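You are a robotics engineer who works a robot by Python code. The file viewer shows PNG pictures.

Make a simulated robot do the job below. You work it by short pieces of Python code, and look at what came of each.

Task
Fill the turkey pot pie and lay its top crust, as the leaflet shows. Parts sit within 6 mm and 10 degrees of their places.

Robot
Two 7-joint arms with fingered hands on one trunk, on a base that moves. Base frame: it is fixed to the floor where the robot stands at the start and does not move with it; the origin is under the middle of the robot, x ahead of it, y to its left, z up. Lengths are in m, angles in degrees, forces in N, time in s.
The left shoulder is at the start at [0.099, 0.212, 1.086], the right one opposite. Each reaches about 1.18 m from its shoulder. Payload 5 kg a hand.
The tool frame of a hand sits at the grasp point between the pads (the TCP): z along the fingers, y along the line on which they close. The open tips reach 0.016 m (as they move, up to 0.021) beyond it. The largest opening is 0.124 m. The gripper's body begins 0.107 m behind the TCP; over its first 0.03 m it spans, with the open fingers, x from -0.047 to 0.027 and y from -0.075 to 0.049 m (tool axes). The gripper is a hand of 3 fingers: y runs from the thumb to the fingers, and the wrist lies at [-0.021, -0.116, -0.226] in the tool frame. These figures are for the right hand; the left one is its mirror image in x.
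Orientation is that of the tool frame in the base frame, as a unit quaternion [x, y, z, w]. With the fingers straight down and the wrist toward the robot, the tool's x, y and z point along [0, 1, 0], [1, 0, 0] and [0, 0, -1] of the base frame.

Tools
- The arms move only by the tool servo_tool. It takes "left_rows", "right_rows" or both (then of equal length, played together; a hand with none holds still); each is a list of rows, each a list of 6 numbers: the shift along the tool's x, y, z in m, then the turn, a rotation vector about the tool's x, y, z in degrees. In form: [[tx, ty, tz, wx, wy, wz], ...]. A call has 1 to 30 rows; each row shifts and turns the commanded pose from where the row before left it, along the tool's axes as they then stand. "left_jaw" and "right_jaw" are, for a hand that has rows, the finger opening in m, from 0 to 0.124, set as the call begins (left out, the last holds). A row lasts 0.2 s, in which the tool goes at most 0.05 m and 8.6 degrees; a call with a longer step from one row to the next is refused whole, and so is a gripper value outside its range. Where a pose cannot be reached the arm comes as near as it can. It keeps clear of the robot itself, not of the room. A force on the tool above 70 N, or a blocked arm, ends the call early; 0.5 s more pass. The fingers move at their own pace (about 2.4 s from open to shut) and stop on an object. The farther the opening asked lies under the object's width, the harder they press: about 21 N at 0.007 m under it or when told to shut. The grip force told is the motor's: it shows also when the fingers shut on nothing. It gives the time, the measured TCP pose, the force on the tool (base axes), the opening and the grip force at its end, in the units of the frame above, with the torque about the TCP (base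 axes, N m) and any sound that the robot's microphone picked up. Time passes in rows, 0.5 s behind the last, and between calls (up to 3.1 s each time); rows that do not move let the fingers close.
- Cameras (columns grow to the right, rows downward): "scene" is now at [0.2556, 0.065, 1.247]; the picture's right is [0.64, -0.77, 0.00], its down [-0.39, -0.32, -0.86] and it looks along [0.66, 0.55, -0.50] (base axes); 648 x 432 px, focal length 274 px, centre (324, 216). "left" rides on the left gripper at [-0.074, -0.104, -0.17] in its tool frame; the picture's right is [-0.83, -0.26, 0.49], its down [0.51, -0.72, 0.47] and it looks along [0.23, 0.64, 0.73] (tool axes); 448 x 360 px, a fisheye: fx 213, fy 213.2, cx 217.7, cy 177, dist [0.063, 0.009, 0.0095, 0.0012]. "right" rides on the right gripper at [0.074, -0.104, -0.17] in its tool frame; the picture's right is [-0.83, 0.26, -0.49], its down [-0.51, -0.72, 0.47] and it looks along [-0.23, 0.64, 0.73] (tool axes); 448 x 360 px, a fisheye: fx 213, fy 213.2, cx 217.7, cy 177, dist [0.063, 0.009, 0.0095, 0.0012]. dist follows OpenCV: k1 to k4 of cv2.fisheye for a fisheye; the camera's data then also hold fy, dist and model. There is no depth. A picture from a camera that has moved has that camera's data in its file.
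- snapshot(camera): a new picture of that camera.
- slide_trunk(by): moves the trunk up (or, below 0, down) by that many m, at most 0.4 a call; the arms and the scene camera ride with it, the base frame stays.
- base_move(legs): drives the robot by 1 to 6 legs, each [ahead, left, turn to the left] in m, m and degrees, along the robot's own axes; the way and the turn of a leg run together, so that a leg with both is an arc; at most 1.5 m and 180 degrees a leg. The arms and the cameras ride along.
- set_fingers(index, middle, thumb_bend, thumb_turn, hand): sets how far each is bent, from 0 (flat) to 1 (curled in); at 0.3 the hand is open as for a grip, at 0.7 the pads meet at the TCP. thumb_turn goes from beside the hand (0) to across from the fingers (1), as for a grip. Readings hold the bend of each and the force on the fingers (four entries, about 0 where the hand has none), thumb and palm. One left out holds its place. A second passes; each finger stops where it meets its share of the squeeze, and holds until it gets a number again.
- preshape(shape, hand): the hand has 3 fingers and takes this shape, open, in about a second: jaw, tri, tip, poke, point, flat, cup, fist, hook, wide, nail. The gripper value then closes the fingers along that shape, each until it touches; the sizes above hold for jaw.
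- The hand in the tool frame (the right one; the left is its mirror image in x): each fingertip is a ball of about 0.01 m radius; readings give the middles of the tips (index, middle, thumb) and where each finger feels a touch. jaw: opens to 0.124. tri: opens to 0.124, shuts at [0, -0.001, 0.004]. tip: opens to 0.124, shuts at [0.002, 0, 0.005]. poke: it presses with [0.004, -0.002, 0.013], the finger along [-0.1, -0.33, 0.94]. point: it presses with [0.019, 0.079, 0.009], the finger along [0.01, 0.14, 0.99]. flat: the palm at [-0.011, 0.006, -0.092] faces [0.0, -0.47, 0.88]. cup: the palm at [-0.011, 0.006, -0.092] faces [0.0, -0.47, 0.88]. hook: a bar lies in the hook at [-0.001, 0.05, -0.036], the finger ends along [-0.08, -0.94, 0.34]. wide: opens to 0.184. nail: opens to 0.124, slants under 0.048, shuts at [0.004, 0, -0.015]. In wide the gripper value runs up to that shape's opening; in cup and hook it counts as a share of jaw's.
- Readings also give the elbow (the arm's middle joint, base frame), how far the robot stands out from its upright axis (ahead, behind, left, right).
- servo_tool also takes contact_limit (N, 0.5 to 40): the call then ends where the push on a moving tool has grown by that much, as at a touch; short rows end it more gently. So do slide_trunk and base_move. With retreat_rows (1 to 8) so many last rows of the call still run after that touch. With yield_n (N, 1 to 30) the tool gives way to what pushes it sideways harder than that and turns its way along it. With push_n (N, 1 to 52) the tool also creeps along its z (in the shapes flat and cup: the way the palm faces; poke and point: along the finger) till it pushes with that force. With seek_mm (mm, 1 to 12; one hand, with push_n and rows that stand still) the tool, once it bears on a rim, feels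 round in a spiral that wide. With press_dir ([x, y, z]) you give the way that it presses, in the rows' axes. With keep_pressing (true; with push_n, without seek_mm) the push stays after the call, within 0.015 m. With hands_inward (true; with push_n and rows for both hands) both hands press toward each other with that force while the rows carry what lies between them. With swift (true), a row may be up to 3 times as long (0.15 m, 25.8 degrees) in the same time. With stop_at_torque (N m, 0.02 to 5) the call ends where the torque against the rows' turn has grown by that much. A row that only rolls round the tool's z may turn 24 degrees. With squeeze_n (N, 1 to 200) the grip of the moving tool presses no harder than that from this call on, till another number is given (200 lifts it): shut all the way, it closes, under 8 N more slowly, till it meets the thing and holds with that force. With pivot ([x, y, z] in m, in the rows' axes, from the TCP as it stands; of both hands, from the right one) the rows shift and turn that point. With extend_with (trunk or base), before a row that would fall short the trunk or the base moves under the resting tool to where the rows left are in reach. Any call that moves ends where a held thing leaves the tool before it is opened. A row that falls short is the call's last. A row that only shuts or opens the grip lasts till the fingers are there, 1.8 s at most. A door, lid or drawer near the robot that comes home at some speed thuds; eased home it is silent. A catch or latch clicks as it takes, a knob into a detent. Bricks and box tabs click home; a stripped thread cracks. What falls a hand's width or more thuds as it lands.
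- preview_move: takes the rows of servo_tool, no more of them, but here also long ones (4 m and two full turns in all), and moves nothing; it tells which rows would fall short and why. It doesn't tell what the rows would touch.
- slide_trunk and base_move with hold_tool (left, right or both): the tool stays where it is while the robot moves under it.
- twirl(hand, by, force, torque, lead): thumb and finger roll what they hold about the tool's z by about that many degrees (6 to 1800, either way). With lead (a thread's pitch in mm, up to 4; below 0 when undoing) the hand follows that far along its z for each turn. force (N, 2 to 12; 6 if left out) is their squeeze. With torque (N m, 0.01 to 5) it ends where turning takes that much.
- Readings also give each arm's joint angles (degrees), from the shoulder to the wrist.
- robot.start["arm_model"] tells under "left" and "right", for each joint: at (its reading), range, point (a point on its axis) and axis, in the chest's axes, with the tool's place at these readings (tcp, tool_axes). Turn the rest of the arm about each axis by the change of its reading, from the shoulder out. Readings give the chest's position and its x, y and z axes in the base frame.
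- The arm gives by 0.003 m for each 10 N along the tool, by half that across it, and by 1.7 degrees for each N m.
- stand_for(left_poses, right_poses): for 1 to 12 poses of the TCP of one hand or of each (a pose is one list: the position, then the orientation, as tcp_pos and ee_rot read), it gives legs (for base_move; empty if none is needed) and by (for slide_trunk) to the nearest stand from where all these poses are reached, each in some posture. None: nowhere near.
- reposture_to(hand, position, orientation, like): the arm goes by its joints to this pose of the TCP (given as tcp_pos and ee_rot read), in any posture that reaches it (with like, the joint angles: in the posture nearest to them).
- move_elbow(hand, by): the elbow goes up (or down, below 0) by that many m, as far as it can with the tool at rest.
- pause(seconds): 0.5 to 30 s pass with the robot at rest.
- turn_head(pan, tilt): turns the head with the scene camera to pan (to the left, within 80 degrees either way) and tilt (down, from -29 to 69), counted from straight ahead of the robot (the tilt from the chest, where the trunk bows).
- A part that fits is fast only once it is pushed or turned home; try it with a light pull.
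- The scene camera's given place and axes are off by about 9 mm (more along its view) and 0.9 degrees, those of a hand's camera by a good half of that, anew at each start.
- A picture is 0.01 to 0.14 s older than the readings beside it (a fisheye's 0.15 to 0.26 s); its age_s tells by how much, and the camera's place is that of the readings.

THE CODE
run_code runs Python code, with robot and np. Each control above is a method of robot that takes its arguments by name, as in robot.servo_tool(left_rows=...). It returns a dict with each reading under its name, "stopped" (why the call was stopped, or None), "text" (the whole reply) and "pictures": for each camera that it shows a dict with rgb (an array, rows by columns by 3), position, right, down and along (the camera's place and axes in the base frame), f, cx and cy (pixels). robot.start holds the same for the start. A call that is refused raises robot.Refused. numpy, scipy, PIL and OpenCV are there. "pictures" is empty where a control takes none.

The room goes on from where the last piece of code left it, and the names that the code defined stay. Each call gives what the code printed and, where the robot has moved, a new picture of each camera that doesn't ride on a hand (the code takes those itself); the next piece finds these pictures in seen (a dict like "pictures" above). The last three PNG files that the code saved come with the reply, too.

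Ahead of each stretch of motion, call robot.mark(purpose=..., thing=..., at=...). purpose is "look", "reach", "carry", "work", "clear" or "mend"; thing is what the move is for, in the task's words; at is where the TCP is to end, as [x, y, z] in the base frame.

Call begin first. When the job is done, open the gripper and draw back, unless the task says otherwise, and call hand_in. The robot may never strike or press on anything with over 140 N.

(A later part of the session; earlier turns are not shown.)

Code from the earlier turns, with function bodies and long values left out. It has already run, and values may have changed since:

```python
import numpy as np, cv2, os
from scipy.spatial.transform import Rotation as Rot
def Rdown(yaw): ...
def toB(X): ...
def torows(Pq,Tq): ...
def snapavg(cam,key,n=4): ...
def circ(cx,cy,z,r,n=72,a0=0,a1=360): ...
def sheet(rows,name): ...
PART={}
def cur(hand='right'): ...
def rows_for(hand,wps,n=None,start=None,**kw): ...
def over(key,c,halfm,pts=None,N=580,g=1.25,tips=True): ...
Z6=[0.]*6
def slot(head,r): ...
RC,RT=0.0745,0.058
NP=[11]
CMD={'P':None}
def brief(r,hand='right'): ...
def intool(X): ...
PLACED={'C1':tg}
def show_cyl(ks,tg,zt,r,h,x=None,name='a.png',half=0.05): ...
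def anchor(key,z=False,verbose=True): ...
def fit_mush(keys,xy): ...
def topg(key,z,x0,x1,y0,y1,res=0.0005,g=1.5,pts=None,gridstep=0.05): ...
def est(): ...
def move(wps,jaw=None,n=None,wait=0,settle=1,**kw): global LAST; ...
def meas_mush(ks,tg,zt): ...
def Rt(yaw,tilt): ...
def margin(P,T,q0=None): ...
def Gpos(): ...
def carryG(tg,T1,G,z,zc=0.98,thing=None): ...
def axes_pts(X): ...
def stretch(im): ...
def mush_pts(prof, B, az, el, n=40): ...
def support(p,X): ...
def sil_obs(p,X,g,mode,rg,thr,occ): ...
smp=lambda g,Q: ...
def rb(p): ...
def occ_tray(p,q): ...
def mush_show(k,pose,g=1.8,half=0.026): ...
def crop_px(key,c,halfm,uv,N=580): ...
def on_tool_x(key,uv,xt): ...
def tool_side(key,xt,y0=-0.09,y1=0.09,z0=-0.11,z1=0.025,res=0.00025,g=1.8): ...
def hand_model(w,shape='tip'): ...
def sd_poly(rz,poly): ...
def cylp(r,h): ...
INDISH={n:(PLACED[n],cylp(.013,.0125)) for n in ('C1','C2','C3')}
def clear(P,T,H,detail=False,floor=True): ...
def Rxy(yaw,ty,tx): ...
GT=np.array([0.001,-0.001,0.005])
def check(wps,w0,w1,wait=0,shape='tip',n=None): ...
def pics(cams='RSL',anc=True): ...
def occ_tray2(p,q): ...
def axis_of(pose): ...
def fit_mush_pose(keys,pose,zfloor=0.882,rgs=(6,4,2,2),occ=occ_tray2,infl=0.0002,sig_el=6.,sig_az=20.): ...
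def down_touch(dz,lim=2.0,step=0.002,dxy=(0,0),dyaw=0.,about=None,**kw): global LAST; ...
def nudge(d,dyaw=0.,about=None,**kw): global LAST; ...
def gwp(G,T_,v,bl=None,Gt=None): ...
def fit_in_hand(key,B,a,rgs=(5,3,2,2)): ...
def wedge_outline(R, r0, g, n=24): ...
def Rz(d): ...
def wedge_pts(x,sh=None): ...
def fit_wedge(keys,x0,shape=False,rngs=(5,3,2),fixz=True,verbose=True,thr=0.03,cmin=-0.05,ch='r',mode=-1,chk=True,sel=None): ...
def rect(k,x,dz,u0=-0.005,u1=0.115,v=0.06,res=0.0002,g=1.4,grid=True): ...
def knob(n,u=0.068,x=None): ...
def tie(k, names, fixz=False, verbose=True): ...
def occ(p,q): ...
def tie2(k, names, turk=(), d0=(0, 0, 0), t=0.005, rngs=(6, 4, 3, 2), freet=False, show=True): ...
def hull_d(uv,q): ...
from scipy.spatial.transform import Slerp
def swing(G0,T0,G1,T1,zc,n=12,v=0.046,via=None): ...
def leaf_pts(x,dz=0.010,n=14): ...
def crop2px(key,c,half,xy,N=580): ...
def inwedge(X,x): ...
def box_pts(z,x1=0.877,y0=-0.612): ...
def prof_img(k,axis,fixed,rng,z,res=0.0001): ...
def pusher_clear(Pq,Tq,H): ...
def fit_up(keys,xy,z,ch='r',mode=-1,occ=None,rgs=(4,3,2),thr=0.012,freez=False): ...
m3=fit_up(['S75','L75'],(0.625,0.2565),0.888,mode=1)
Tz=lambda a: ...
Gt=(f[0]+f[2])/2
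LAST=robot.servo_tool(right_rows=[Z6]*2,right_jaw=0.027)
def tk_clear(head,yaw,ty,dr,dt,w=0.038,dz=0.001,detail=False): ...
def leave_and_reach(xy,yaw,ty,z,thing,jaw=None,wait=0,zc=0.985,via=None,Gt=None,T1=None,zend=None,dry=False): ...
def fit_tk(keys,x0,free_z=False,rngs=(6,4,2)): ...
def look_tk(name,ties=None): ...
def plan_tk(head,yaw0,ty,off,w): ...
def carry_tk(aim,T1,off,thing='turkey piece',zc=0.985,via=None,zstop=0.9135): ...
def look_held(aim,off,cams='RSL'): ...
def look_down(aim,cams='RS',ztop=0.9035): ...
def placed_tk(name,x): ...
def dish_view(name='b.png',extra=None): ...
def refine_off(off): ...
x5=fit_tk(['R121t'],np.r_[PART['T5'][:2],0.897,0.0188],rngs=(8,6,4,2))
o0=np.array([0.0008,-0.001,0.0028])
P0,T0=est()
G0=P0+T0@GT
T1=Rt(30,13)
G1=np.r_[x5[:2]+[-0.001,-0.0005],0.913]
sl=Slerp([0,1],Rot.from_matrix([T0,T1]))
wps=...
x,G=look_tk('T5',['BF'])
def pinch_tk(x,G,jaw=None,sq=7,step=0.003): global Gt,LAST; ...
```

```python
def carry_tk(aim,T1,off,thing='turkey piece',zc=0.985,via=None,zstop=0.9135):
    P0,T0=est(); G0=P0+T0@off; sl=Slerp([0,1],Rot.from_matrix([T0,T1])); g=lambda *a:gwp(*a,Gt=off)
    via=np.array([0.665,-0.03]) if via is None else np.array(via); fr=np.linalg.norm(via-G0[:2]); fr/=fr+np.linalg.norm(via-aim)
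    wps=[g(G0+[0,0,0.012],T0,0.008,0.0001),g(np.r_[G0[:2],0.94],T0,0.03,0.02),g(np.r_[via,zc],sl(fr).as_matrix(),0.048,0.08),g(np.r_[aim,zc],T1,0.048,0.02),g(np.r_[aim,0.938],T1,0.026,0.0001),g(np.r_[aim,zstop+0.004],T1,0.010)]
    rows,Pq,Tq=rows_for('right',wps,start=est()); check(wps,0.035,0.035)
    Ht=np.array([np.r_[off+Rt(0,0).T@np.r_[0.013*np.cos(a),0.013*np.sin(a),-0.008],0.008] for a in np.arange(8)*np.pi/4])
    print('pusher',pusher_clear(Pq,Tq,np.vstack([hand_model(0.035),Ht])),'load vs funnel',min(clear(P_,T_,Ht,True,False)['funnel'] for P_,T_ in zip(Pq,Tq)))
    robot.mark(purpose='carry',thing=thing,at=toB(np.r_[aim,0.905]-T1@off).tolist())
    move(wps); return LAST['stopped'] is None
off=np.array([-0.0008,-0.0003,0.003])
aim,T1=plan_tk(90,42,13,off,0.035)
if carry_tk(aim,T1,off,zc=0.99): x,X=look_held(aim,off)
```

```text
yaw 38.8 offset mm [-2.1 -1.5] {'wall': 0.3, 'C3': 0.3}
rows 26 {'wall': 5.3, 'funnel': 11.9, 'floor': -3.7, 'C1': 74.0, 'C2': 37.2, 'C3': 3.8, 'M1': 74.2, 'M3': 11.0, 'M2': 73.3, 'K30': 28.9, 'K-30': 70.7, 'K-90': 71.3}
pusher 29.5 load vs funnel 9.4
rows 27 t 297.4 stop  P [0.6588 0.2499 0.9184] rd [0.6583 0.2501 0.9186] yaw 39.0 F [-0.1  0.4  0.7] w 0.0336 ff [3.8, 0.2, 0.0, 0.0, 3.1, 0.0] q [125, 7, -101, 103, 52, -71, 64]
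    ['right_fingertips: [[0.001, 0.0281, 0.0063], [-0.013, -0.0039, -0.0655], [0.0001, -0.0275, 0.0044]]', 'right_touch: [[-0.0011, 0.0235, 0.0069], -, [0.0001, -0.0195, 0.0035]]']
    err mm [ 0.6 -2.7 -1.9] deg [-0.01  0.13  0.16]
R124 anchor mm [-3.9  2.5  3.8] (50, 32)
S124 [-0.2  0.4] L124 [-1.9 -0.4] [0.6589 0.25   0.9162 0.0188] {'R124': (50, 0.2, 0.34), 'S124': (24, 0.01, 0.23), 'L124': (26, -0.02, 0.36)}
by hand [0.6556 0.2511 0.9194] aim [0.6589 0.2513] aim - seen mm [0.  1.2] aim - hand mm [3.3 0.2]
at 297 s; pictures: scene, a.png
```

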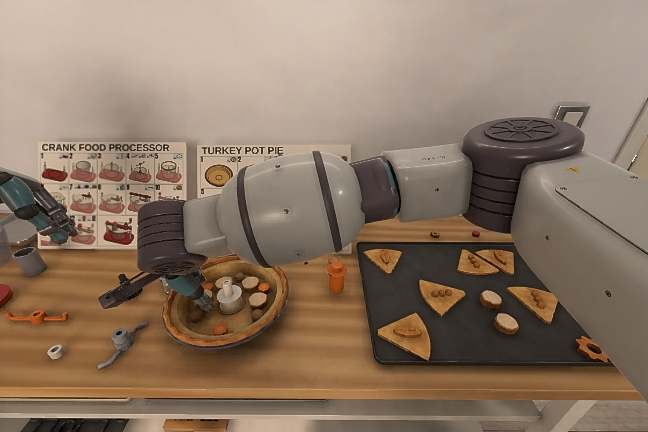

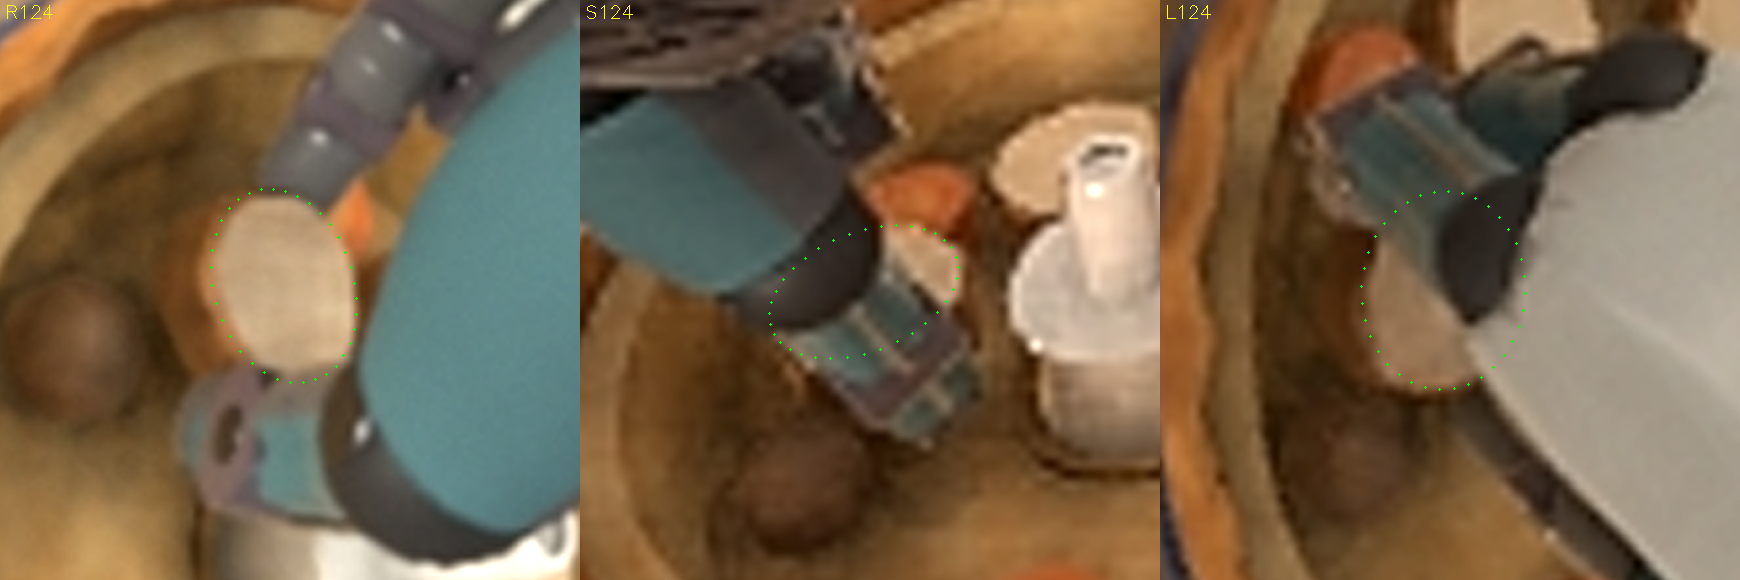

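```python
down_touch(0.016,lim=1.5,step=0.0025,dxy=(0.0002,0.0011))
x=look_down(aim,'RSL')
```

```text
t 299.1 stop stopped in row 6 (right hand): the force on the tool changed P [0.6574 0.2541 0.9097] rd [0.6572 0.2515 0.9091] yaw 38.9 F [ 0.6 -0.1  0.3] w 0.0347 ff [5.0, 0.1, 0.0, 0.0, 4.2, 0.0] q [124, 6, -102, 103, 51, -71, 64]
    ['right_fingertips: [[0.0004, 0.0285, 0.0053], [-0.013, -0.0039, -0.0655], [0.0001, -0.0275, 0.0044]]', 'right_touch: [[0.0013, 0.0201, 0.0051], -, [0.0, -0.0194, 0.0033]]']
R125 anchor mm [-2.9 -0.  -1.1] (49, 30)
L125 [-0.9 -1.1] [0.6583 0.2513 0.9035 0.0188] {'R125': (55, 0.2, 0.42), 'S125': (28, 0.01, 0.61), 'L125': (25, 0.19, 0.21)}
by hand [0.6552 0.2527 0.9059] aim - seen mm [ 0.7 -0.1]
at 299 s; pictures: scene, a.png
```

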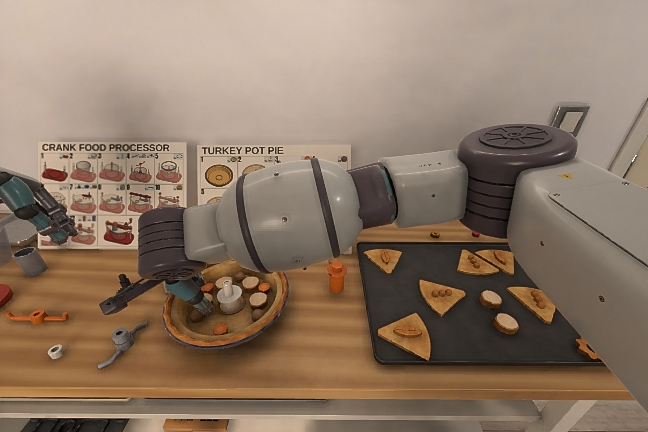

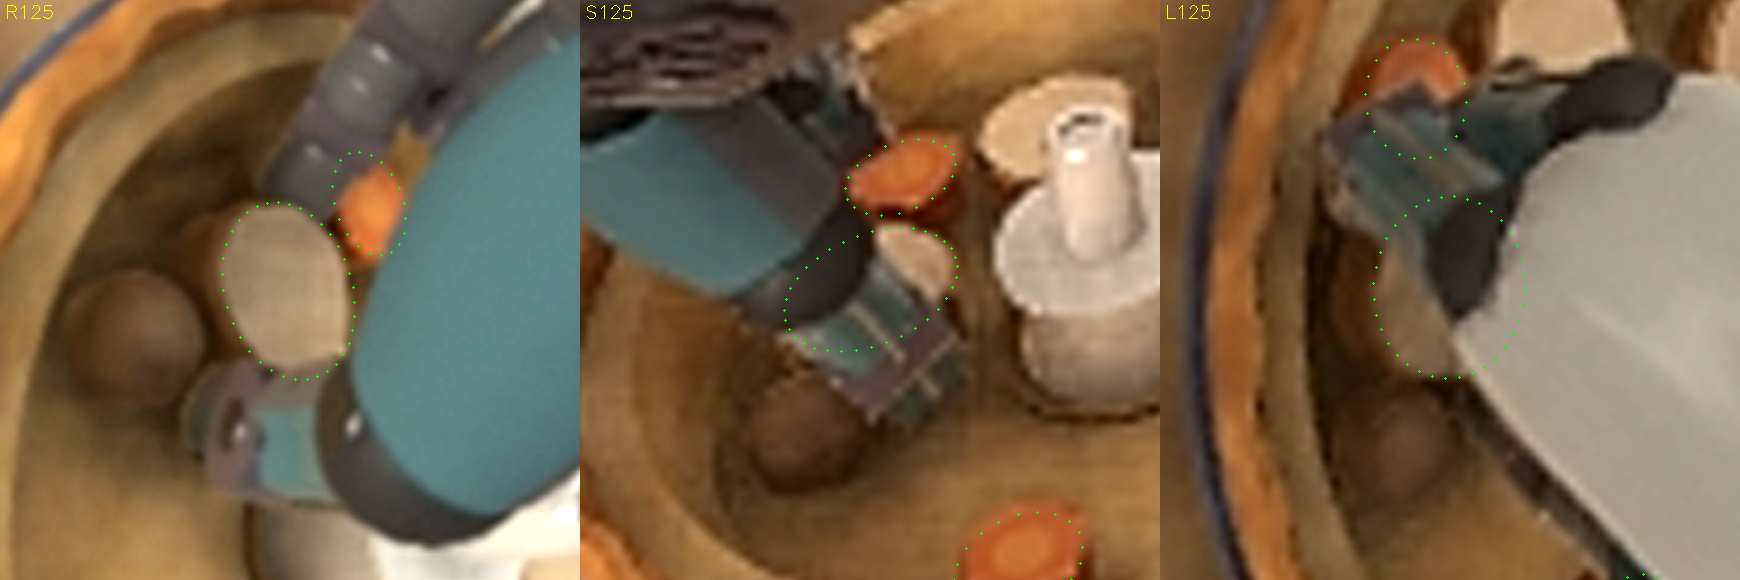

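```python
placed_tk('K90',x)
P0,T0=est(); piv=P0+T0@np.array([0.001,0.0305,0.005]); Pq=[P0]*3; Tq=[T0]*3
for a in (2.5,4.8,6.5):
    Pq.append(piv+Rz(-a)@(P0-piv)); Tq.append(Rz(-a)@T0)
robot.mark(purpose='work',thing='mushroom',at=toB(Pq[-1]).tolist())
LAST=robot.servo_tool(right_rows=torows(Pq,Tq),right_jaw=0.039,contact_limit=3.0); brief(LAST); CMD['P']=Pq[-1]; CMD['T']=Tq[-1]
ks=pics('RSL')
m3=fit_up([ks[0]],m3[:2],0.888,mode=1); m3b=fit_up(ks[1:],m3[:2],0.888,mode=1); print(((m3[:2]-slot(120,RC))*1000).round(1),((m3b[:2]-slot(120,RC))*1000).round(1))
sheet([[mush_show(k_,np.r_[slot(120,RC),0.888,0,90],half=0.045,g=1.7) for k_ in ks]],'a.png')
```

```text
t 300.7 stop stopped in row 4 (right hand): the force on the tool changed P [0.6556 0.2537 0.9089] rd [0.6553 0.2525 0.9093] yaw 37.0 F [-0.2 -3.3 -0.2] w 0.0398 ff [3.4, 0.0, 0.0, 0.0, 0.2, 0.1] q [123, 6, -101, 103, 51, -72, 66]
    ['right_fingertips: [[0.0017, 0.0294, 0.0056], [-0.013, -0.0039, -0.0655], [-0.0005, -0.0304, 0.0041]]', 'right_touch: [[0.0102, 0.0465, -0.0153], -, -]']
R126 anchor mm [-1.6  1.   0.3] (48, 24)
L126 [-0.8 -1.4] [0.6286 0.2564 0.888 ] [(11, 0.91)]
[0.6281 0.2601 0.888 ] [(14, 0.46), (17, 0.92)]
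[ 4.8 -2.9] [4.4 0.8]
at 301 s; pictures: scene, a.png
```

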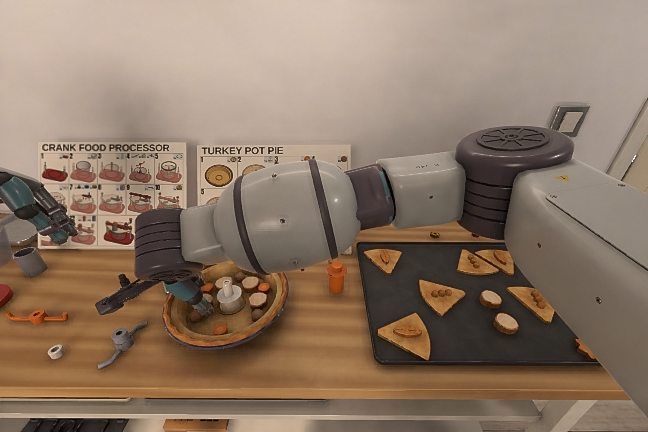

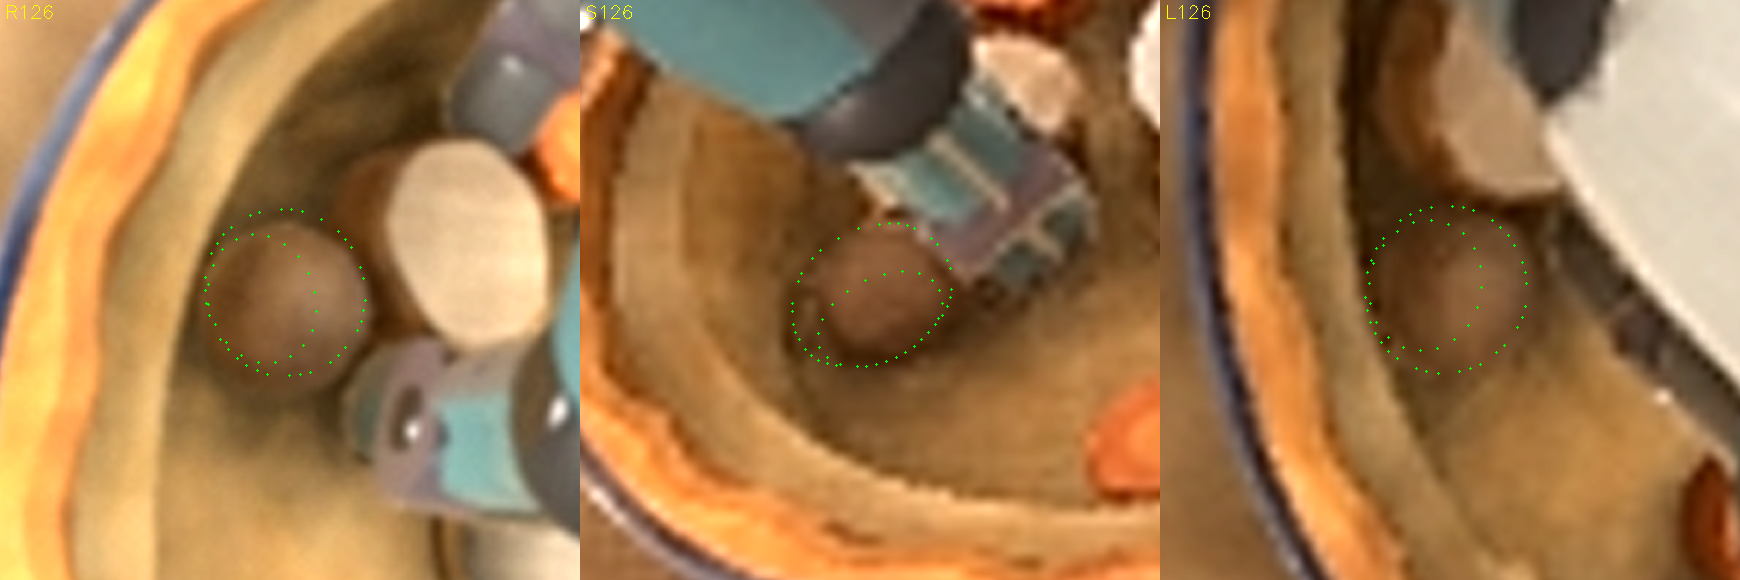

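```python
CMD['P']=None; CMD['T']=None
P0,T0=est(); piv=P0+T0@np.array([0.0102,0.0465,-0.0153]); Pq=[P0]; Tq=[T0]
for a,s in ((1.0,0.7),(2.6,1),(4.0,1)):
    Pq.append(piv+Rz(-a)@(P0-piv)+s*np.array([-0.0003,-0.0011,0.0003])); Tq.append(Rz(-a)@T0)
LAST=robot.servo_tool(right_rows=torows(Pq,Tq)+[Z6]); brief(LAST); CMD['P']=Pq[-1]; CMD['T']=Tq[-1]
ks=pics('RSL')
sheet([[mush_show(k_,np.r_[slot(120,RC),0.888,0,90],half=0.045,g=1.7) for k_ in ks]],'a.png')
```

```text
t 301.8 stop  P [0.654  0.2546 0.9109] rd [0.6525 0.2532 0.9111] yaw 32.3 F [-0.7 -0.3 -0.1] w 0.0389 ff [0.1, 0.0, 0.0, 0.0, 0.0, 0.1] q [123, 5, -101, 102, 51, -76, 69]
    ['right_fingertips: [[0.001, 0.0301, 0.0056], [-0.0133, -0.0041, -0.0636], [0.0, -0.03, 0.0043]]']
R127 anchor mm [-1.7  1.8 -1.4] (48, 22)
L127 [-0.9 -1.2]
at 302 s; pictures: scene, a.png
```

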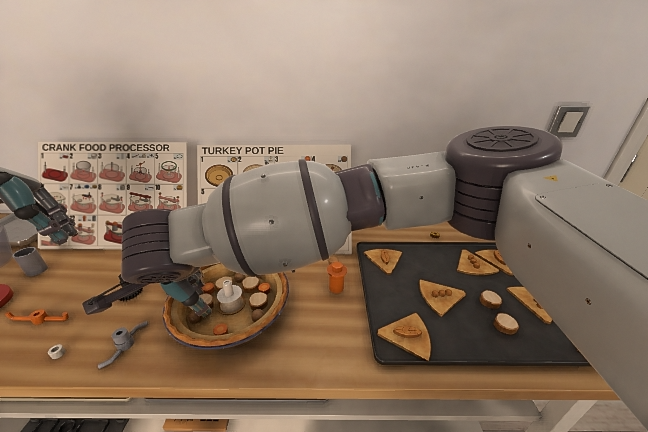

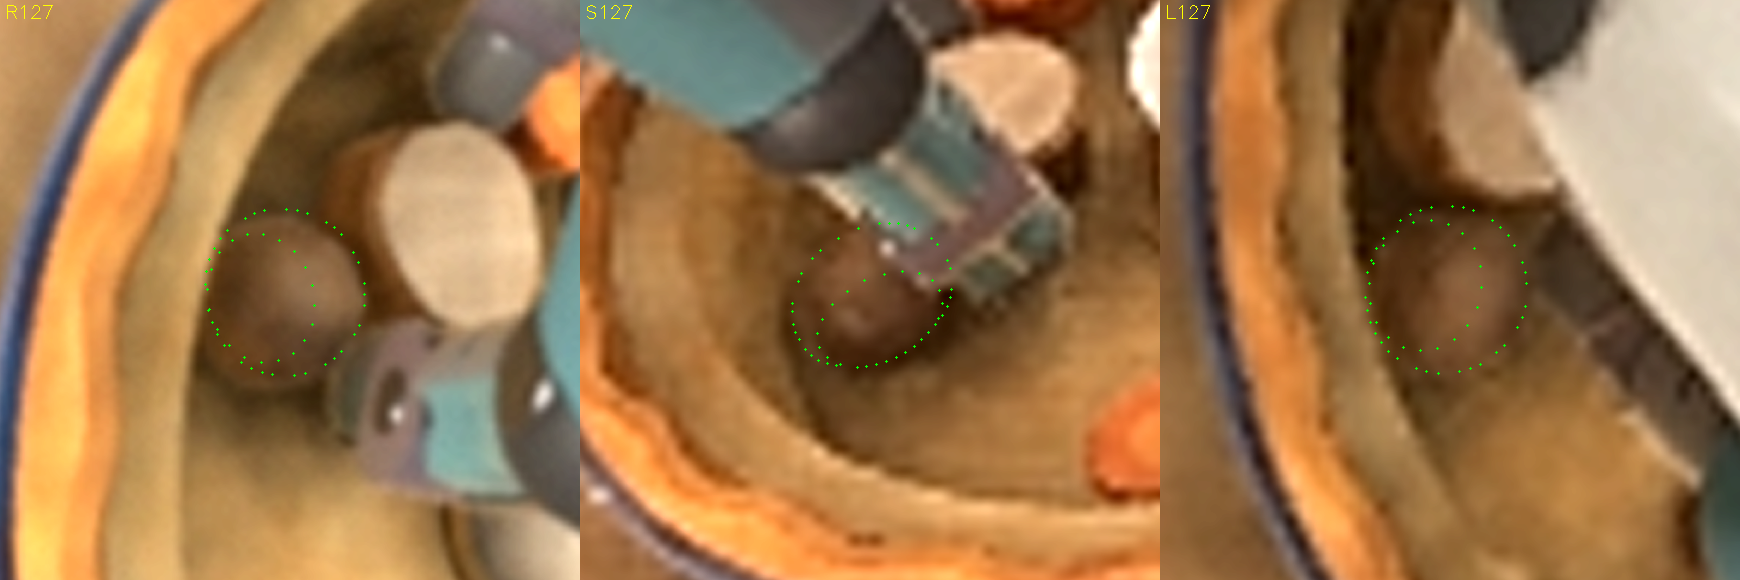

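```python
INDISH['M3']=(slot(120,RC)+[0.0003,-0.0012],INDISH['M1'][1]); PLACED['M3']=INDISH['M3'][0]
_hm=hand_model
def hand_model(w,shape='tip'):
    H=_hm(w,shape)
    if shape=='tip':
        d=(w-0.02)/2; ex=[np.linspace((sx*.0055+.001,.0335+.85*d,-.003,.004),(sx*.0055+.002,.0445+.35*d,-.029,.004),6) for sx in (-1,1)]
        H=np.vstack([H]+ex)
    return H
leave_and_reach(PART['T2'][:2],95,4,0.916,'turkey piece',zc=0.99)
x,G=look_tk('T2',['BD','BF'])
ks=dish_view()
```

```text
rows 20 {'wall': 1.1, 'funnel': 18.3, 'floor': 6.6, 'C1': 73.7, 'C2': 29.0, 'C3': 3.0, 'M1': 74.3, 'M3': 2.5, 'M2': 72.3, 'K30': 29.2, 'K-30': 70.7, 'K-90': 69.7, 'K90': -1.8}
pusher 45.2
rows 21 t 306.2 stop  P [ 0.6647 -0.3682  0.9222] rd [ 0.6651 -0.3691  0.9221] yaw 94.5 F [-0.6 -0.1  0.3] w 0.0383 ff [0.0, 0.0, 0.0, 0.0, 0.0, 0.1] q [118, 71, -92, 98, 123, -70, -76]
    ['right_fingertips: [[0.0013, 0.0285, 0.0054], [-0.0128, -0.0051, -0.0565], [0.0, -0.03, 0.0043]]']
    err mm [-3.3  2.2  1.1] deg [-0.17 -0.16 -0.48]
R128 shift mm [-0.3 -0.7 -0.3] t 6.0 [(44, 0.43), (55, 0.18)]
[ 0.6663 -0.3734  0.8976  0.0188] {'R128': (46, 0.0, 0.5)}
G [ 0.6641 -0.3692  0.9171] delta mm [  2.2  -4.2 -19.5]
S129 [-0.2  0.3] L129 [-0.8 -0.9]
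at 306 s; pictures: scene, a.png, b.png
```

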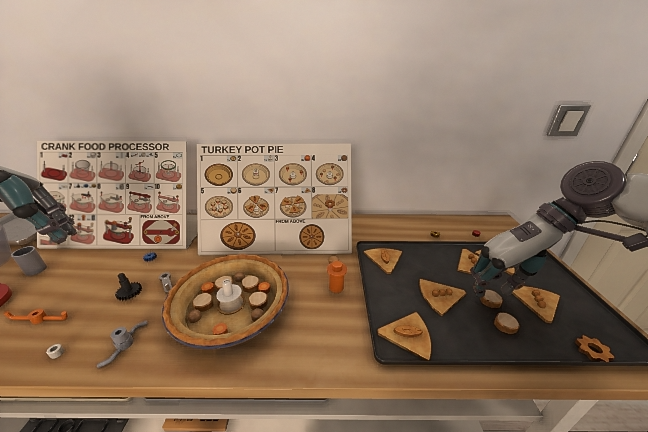

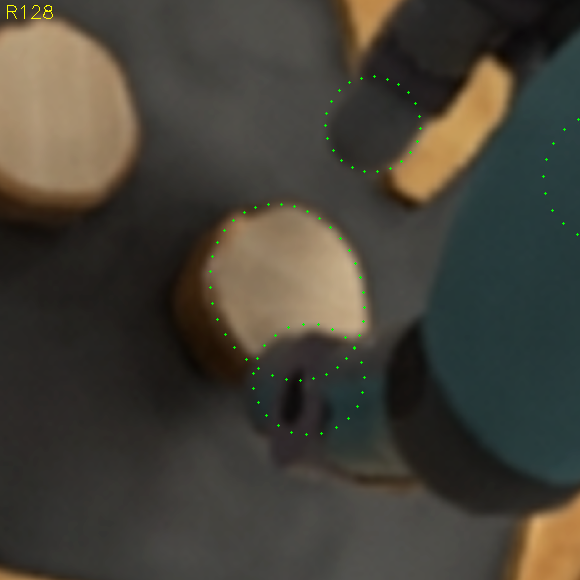

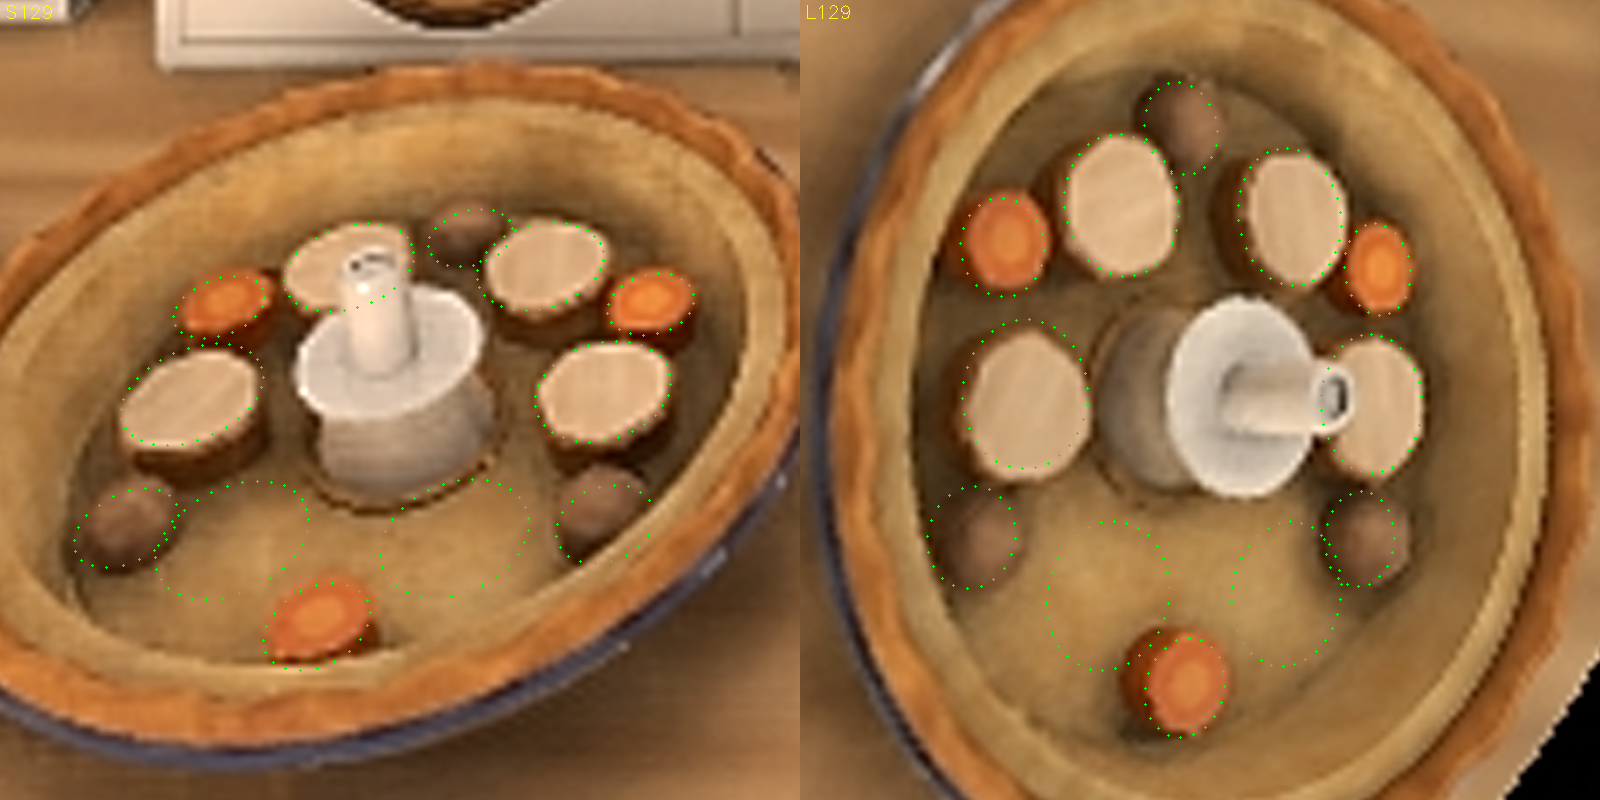

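```python
off=pinch_tk(x,G,jaw=0.046,step=0.004)
```

```text
t 308.3 stop stopped in row 7 (right hand): the force on the tool changed P [ 0.6668 -0.3728  0.9007] rd [ 0.6663 -0.3742  0.9016] yaw 94.4 F [0.1 0.3 0.5] w 0.0445 ff [0.8, 0.0, 0.0, 0.0, 0.0, 0.0] q [116, 70, -93, 97, 123, -68, -79]
    ['right_fingertips: [[0.001, 0.0331, 0.0055], [-0.0128, -0.0051, -0.0565], [0.0005, -0.0323, 0.0035]]', 'right_touch: [[0.0041, 0.0366, 0.017], -, -]']
t 309.6 stop  P [ 0.6665 -0.3739  0.9009] rd [ 0.6658 -0.3755  0.9   ] yaw 94.4 F [-0.7  0.6  2.6] w 0.0357 ff [8.2, 0.0, 0.0, 0.0, 6.2, 0.0] q [116, 70, -93, 97, 123, -68, -79]
    ['right_mean force: [-0.41, 0.58, 2.46]', 'right_fingertips: [[0.0017, 0.0267, 0.0042], [-0.0125, -0.0052, -0.0636], [-0.0001, -0.029, 0.0042]]', 'right_touch: [[0.0017, 0.0222, 0.0076], -, [0.0001, -0.0202, 0.0031]]']
[ 0.6662 -0.3746  0.8987  0.0188] {'R130': (58, 0.02, 0.99)}
G [ 0.6661 -0.3751  0.8967] dist 0.0557 top centre - G mm [0.  0.5 2. ] in tool [ 0.0006 -0.0007  0.0022]
at 310 s; pictures: scene, a.png
```

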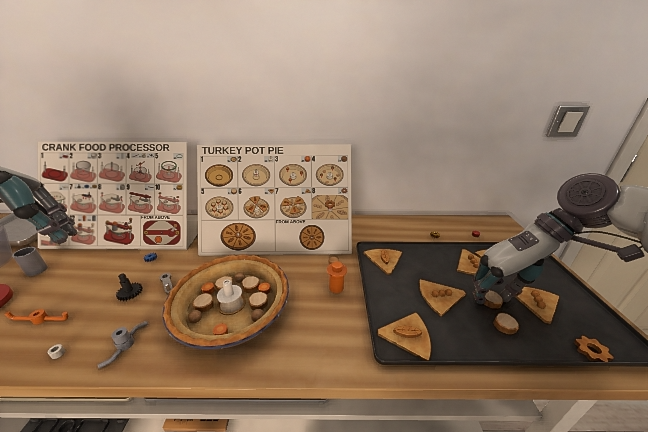

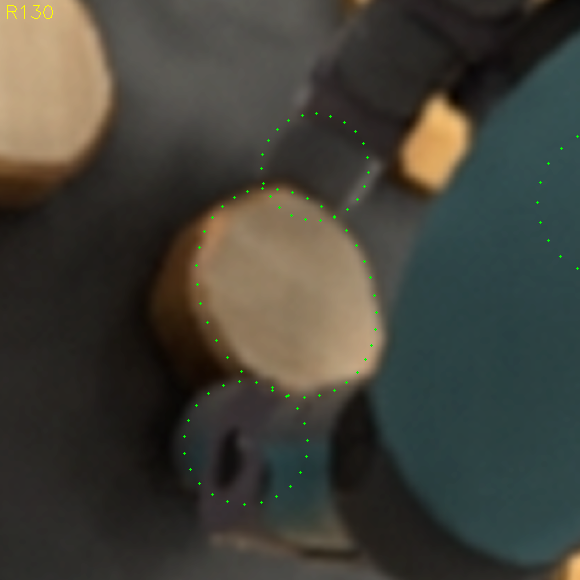

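```python
off=np.array([0.0003,-0.0005,0.003])
aim,T1=plan_tk(150,100,4,off,0.035)
if carry_tk(aim,T1,off,zc=0.985,via=(0.62,-0.03)): x,X=look_held(aim,off)
```

```text
yaw 98.5 offset mm [ 0.3 -2.3] {'wall': 0.6, 'M3': 0.6}
rows 21 {'wall': 4.8, 'funnel': 10.4, 'floor': -4.0, 'C1': 77.3, 'C2': 12.2, 'C3': 72.8, 'M1': 100.9, 'M3': 5.7, 'M2': 39.7, 'K30': 71.2, 'K-30': 70.3, 'K-90': 39.7, 'K90': 25.6}
pusher 75.9 load vs funnel 10.6
rows 22 t 314.5 stop  P [0.611  0.2207 0.9206] rd [0.6113 0.221  0.9198] yaw 98.6 F [ 0.1 -0.4 -0.3] w 0.0339 ff [5.9, 0.1, 0.0, 0.0, 6.0, 0.1] q [122, 18, -99, 101, 99, -45, -21]
    ['right_fingertips: [[0.0017, 0.0267, 0.0042], [-0.0119, -0.0028, -0.0711], [-0.0001, -0.029, 0.0042]]', 'right_touch: [[0.0008, 0.0202, 0.0051], -, [-0.0001, -0.0203, 0.0037]]']
    err mm [-0.  -1.3  0.1] deg [-0.02 -0.11  0.12]
R131 anchor mm [-1.2 -0.9 -1.6] (55, 27)
L131 [-1.1  1.8] [0.6131 0.2207 0.9142 0.0188] {'R131': (50, 0.45, 0.64), 'S131': (60, 0.07, 0.42), 'L131': (20, -0.29, 0.52)}
by hand [0.6098 0.2192 0.916 ] aim [0.611  0.2215] aim - seen mm [-2.1  0.8] aim - hand mm [1.2 2.3]
at 315 s; pictures: scene, a.png
```

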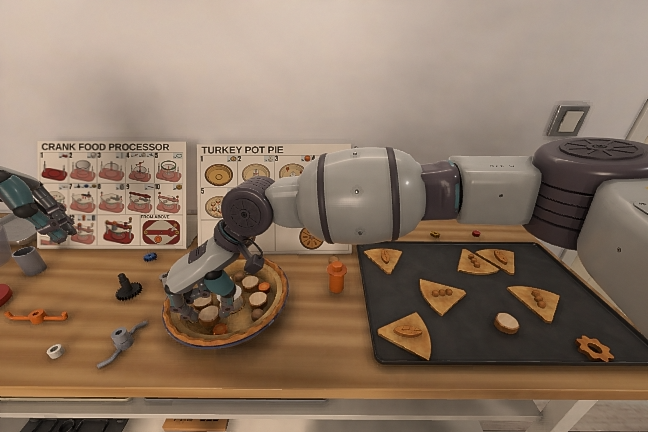

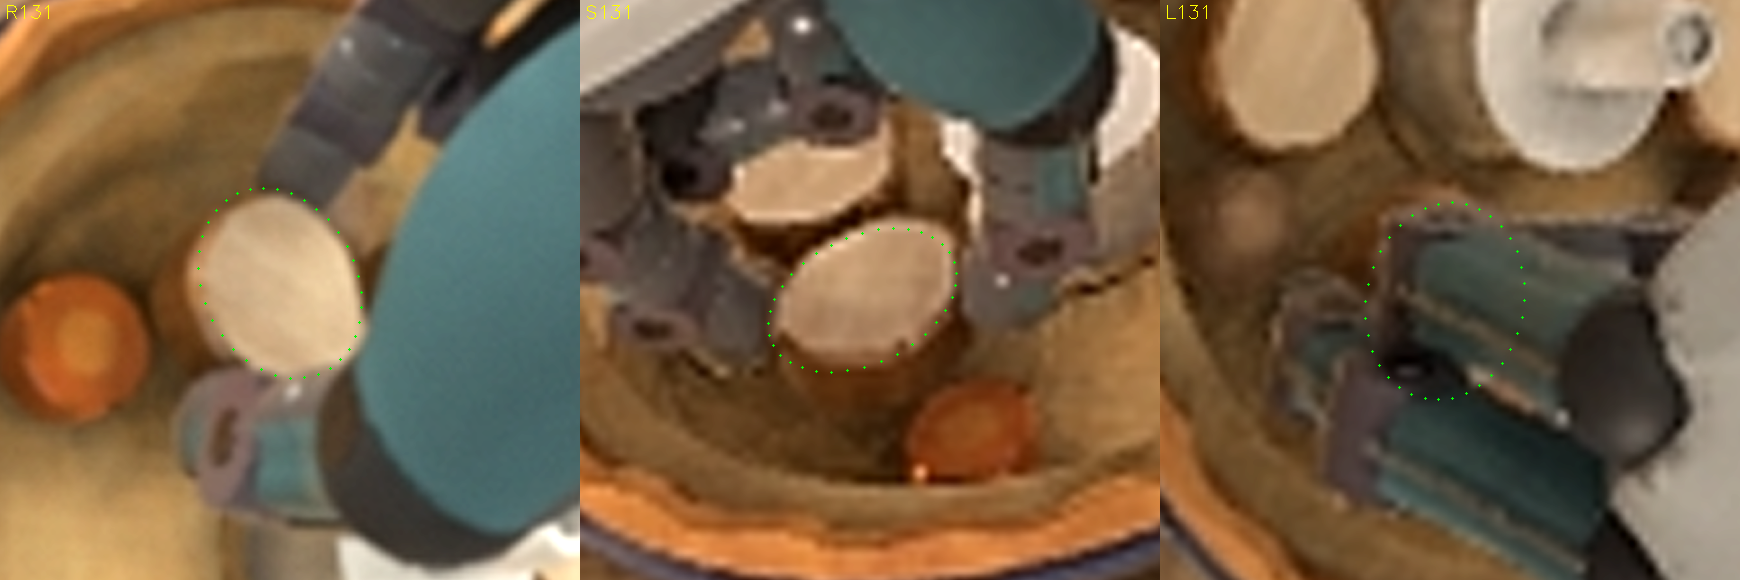

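```python
down_touch(0.015,lim=1.5,step=0.0025,dxy=(-0.0007,0.0013))
x=look_down(aim,'RSL')
```

```text
t 316.3 stop stopped in row 6 (right hand): the force on the tool changed P [0.61   0.2238 0.9085] rd [0.6093 0.2239 0.9086] yaw 98.6 F [-0.2  0.1 -0.3] w 0.0338 ff [6.5, 0.0, 0.1, 0.0, 6.2, 0.0] q [121, 17, -100, 100, 98, -44, -21]
    ['right_fingertips: [[0.0017, 0.0267, 0.0042], [-0.0119, -0.0028, -0.0711], [-0.0001, -0.029, 0.0042]]', 'right_touch: [[-0.0004, 0.0199, 0.0056], -, [-0.0003, -0.0196, 0.0043]]']
R132 anchor mm [-1.5 -1.8 -0.4] (54, 27)
L132 [-1.4  1.8] [0.6117 0.2229 0.9035 0.0188] {'R132': (53, 0.44, 0.51), 'S132': (60, 0.24, 0.49), 'L132': (20, -0.2, 0.41)}
by hand [0.6085 0.2215 0.9051] aim - seen mm [-0.6 -1.5]
at 316 s; pictures: scene, a.png
```

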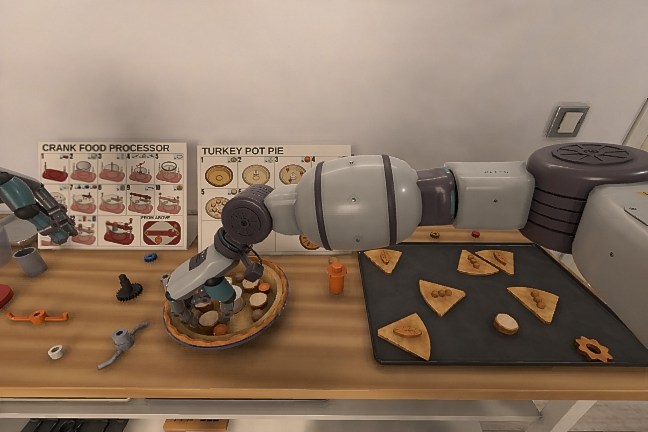

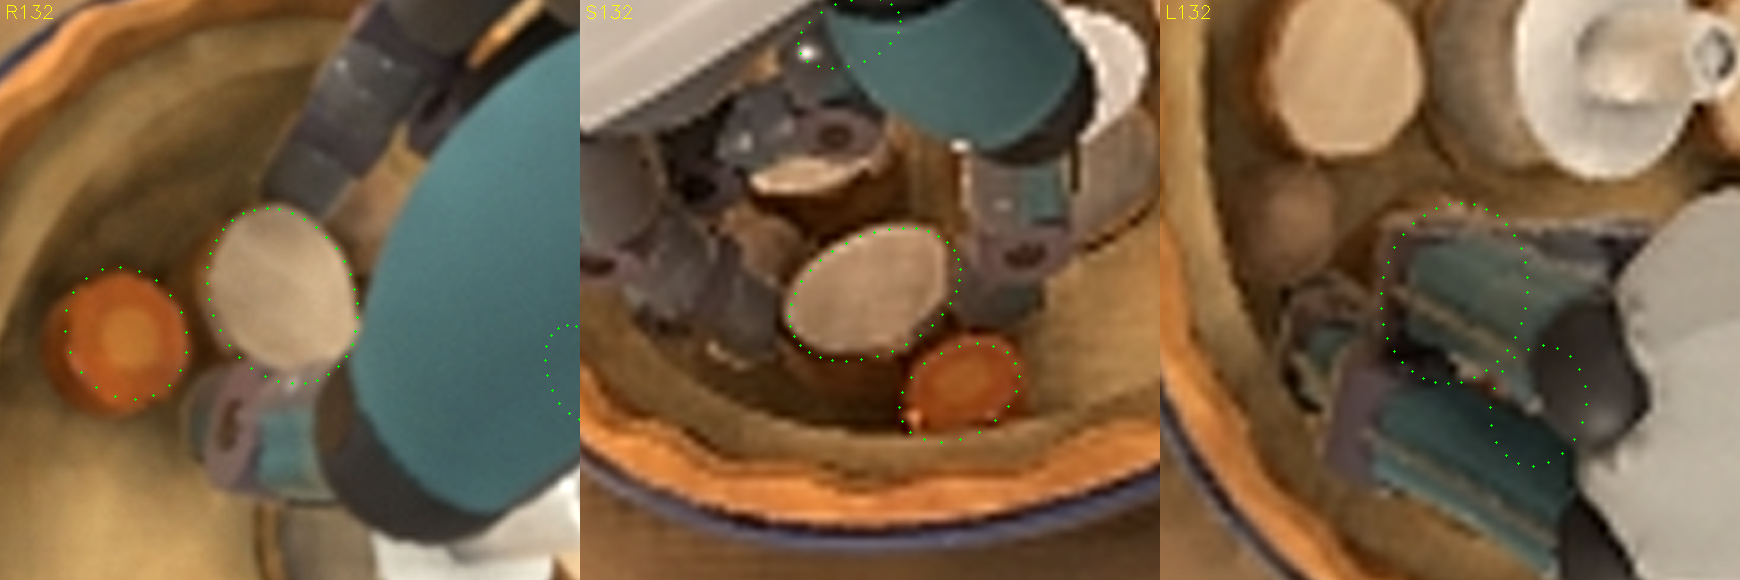

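```python
placed_tk('K150',x); o0=np.array([0.0005,-0.0005,0.003])
for y0 in (-19,80,164,-104):
    for ty in (-6,0,6,14,22):
        print(210,ty,end=' '); a_,T_=plan_tk(210,y0,ty,o0,0.035)
    print('   margin',margin(np.r_[a_,0.906]-T_@o0,T_))
```

```text
210 -6 yaw -22.6 offset mm [ 1.3 -0.5] {'wall': -3.3, 'C2': -3.3, 'K-90': -3.3}
210 0 yaw -21.5 offset mm [ 1.1 -0.2] {'wall': -2.9, 'C2': -2.9, 'K-90': -2.9}
210 6 yaw -20.4 offset mm [1.  0.1] {'wall': -2.6, 'C2': -2.6, 'K-90': -2.6}
210 14 yaw -19.0 offset mm [1.1 0.4] {'wall': -2.0, 'funnel': 3.7, 'C2': -2.0, 'K-90': -2.0}
210 22 yaw -18.0 offset mm [1.2 0.6] {'wall': -1.6, 'funnel': -0.5, 'C2': -1.6, 'K-90': -1.6}
   margin (15, [134, -5, -112, 99, 77, -100, 112])
210 -6 yaw 81.6 offset mm [ 1.  -0.8] {'wall': -2.7, 'M2': -2.7, 'K150': -2.7}
210 0 yaw 83.1 offset mm [ 0.5 -0.7] {'wall': -3.1, 'M2': -3.1, 'K150': -3.1}
210 6 yaw 84.4 offset mm [ 0.2 -0.4] {'wall': -3.5, 'M2': -3.5, 'K150': -3.5}
210 14 yaw 85.4 offset mm [0.1 0.2] {'wall': -4.1, 'M2': -4.1, 'K150': -4.1}
210 22 yaw 86.0 offset mm [0. 1.] {'wall': -4.7, 'M2': -4.7, 'K150': -4.7}
   margin (26, [100, 25, -79, 118, 53, -64, 0])
210 -6 yaw 165.4 offset mm [1.5 1.7] {'wall': -0.4, 'funnel': 0.1, 'C2': 0.4, 'K-90': -0.4}
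210 0 yaw 164.7 offset mm [1.4 1.6] {'wall': -0.9, 'funnel': 2.5, 'C2': -0.1, 'K-90': -0.9}
210 6 yaw 163.9 offset mm [1.2 1.6] {'wall': -1.3, 'funnel': 4.9, 'C2': -0.7, 'K-90': -1.3}
210 14 yaw 160.0 offset mm [0.6 1.2] {'wall': -2.4, 'C2': -2.4, 'K-90': -2.4}
210 22 yaw 158.9 offset mm [1.1 0.6] {'wall': -3.3, 'C2': -3.3, 'K-90': -3.3}
   margin (37, [102, 20, -75, 94, 110, -78, -96])
210 -6 yaw -108.5 offset mm [2.1 0.4] {'wall': -1.7, 'funnel': 2.5, 'M2': 2.2, 'K150': -1.7}
210 0 yaw -108.5 offset mm [2.3 0.3] {'wall': -1.3, 'funnel': 0.4, 'M2': 2.4, 'K150': -1.3}
210 6 yaw -108.3 offset mm [2.1 0.1] {'wall': -1.1, 'funnel': -1.1, 'M2': 2.6, 'K150': -1.1}
210 14 yaw -106.0 offset mm [ 1.2 -0.8] {'wall': -1.1, 'funnel': -1.1, 'M2': 2.1, 'K150': -1.1}
210 22 yaw -103.3 offset mm [ 0.4 -1.8] {'wall': -1.1, 'funnel': -1.1, 'M2': 1.4, 'K150': -1.1}
   margin (5, [133, -7, -118, 73, 128, -106, 167])
at 316 s; pictures: none, as the robot has not moved
```

```python
def leave_and_reach(xy,yaw,ty,z,thing,jaw=None,wait=0,zc=0.985,via=None,Gt=None,T1=None,zend=None,dry=False,shift=(0,0)):
    P0,T0=est(); Gt=GT if Gt is None else Gt; G0=P0+T0@Gt; T1=Rt(yaw,ty) if T1 is None else T1; G1=np.r_[xy,z]; sl=Slerp([0,1],Rot.from_matrix([T0,T1]))
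    via=np.array([min(0.665,G0[0]*0.5+0.33),-0.03]) if via is None else np.array(via)
    fr=np.linalg.norm(via-G0[:2]); fr/=fr+np.linalg.norm(via-G1[:2])
    g=lambda *a:gwp(*a,Gt=Gt); sh=np.r_[shift,0]; wps=[g(G0+sh+[0,0,0.0006],T0,0.0012,0.0001)] if any(shift) else []; G0=G0+sh
    wps+=[g(G0+[0,0,0.016],T0,0.010,0.0001),g(np.r_[G0[:2],zc-0.005],T0,0.04,0.02),g(np.r_[via,zc],sl(fr).as_matrix(),0.048,0.08),g(np.r_[G1[:2],max(z+0.035,0.95)],T1,0.048,0.025),g(G1+[0,0,0.010],T1,0.03,0.0001),g(G1,T1,0.010)]
    rows,Pq,Tq=rows_for('right',wps,start=est()); w0=float(LAST['right_grip_width'])
    if Gt is GT: check(wps,w0,jaw or w0)
    pc=pusher_clear(Pq,Tq,hand_model(jaw or w0)); print('pusher',pc); assert pc>8
    if dry: return wps
    robot.mark(purpose='reach',thing=thing,at=toB(np.r_[xy,zend or 0.897]-T1@Gt).tolist())
    move(wps,jaw=jaw,wait=wait)
print(margin(*gwp(np.r_[PART['T3'][:2],0.9],Rt(110,4),0)[:2]))
leave_and_reach(PART['T3'][:2],110,4,0.916,'turkey piece',jaw=0.039,wait=1,shift=-0.001*Rdown(98.6)[:2,1],via=(0.61,-0.03))
x,G=look_tk('T3',['BD'])
ks=dish_view()
```

```text
(33, [91, 72, -63, 103, 118, -82, -85])
rows 21 {'wall': -1.4, 'funnel': 10.5, 'floor': 4.0, 'C1': 73.4, 'C2': 6.3, 'C3': 72.5, 'M1': 99.9, 'M3': 0.9, 'M2': 31.8, 'K30': 71.2, 'K-30': 67.4, 'K-90': 33.5, 'K90': 25.1, 'K150': 0.3}
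pusher 93.6
rows 23 t 321.5 stop  P [ 0.601  -0.367   0.9198] rd [ 0.6017 -0.3693  0.92  ] yaw 110.0 F [-0.  -0.3 -0.2] w 0.0376 ff [0.0, 0.0, 0.1, 0.0, 0.0, 0.0] q [114, 74, -90, 103, 124, -77, -87]
    ['right_fingertips: [[0.0016, 0.0292, 0.0053], [-0.0123, -0.0046, -0.0571], [0.0, -0.03, 0.0043]]']
    err mm [-3.5 -0.3 -1.2] deg [-0.1   0.15 -0.02]
R133 shift mm [0. 0. 0.] t 6.0 []
[ 0.6028 -0.3672  0.8978  0.0188] {'R133': (49, 0.23, 0.44)}
G [ 0.6007 -0.3681  0.9148] delta mm [  2.1   0.9 -17. ]
S134 [-0.3  0.2] L134 [-0.7  2.2]
at 322 s; pictures: scene, a.png, b.png
```

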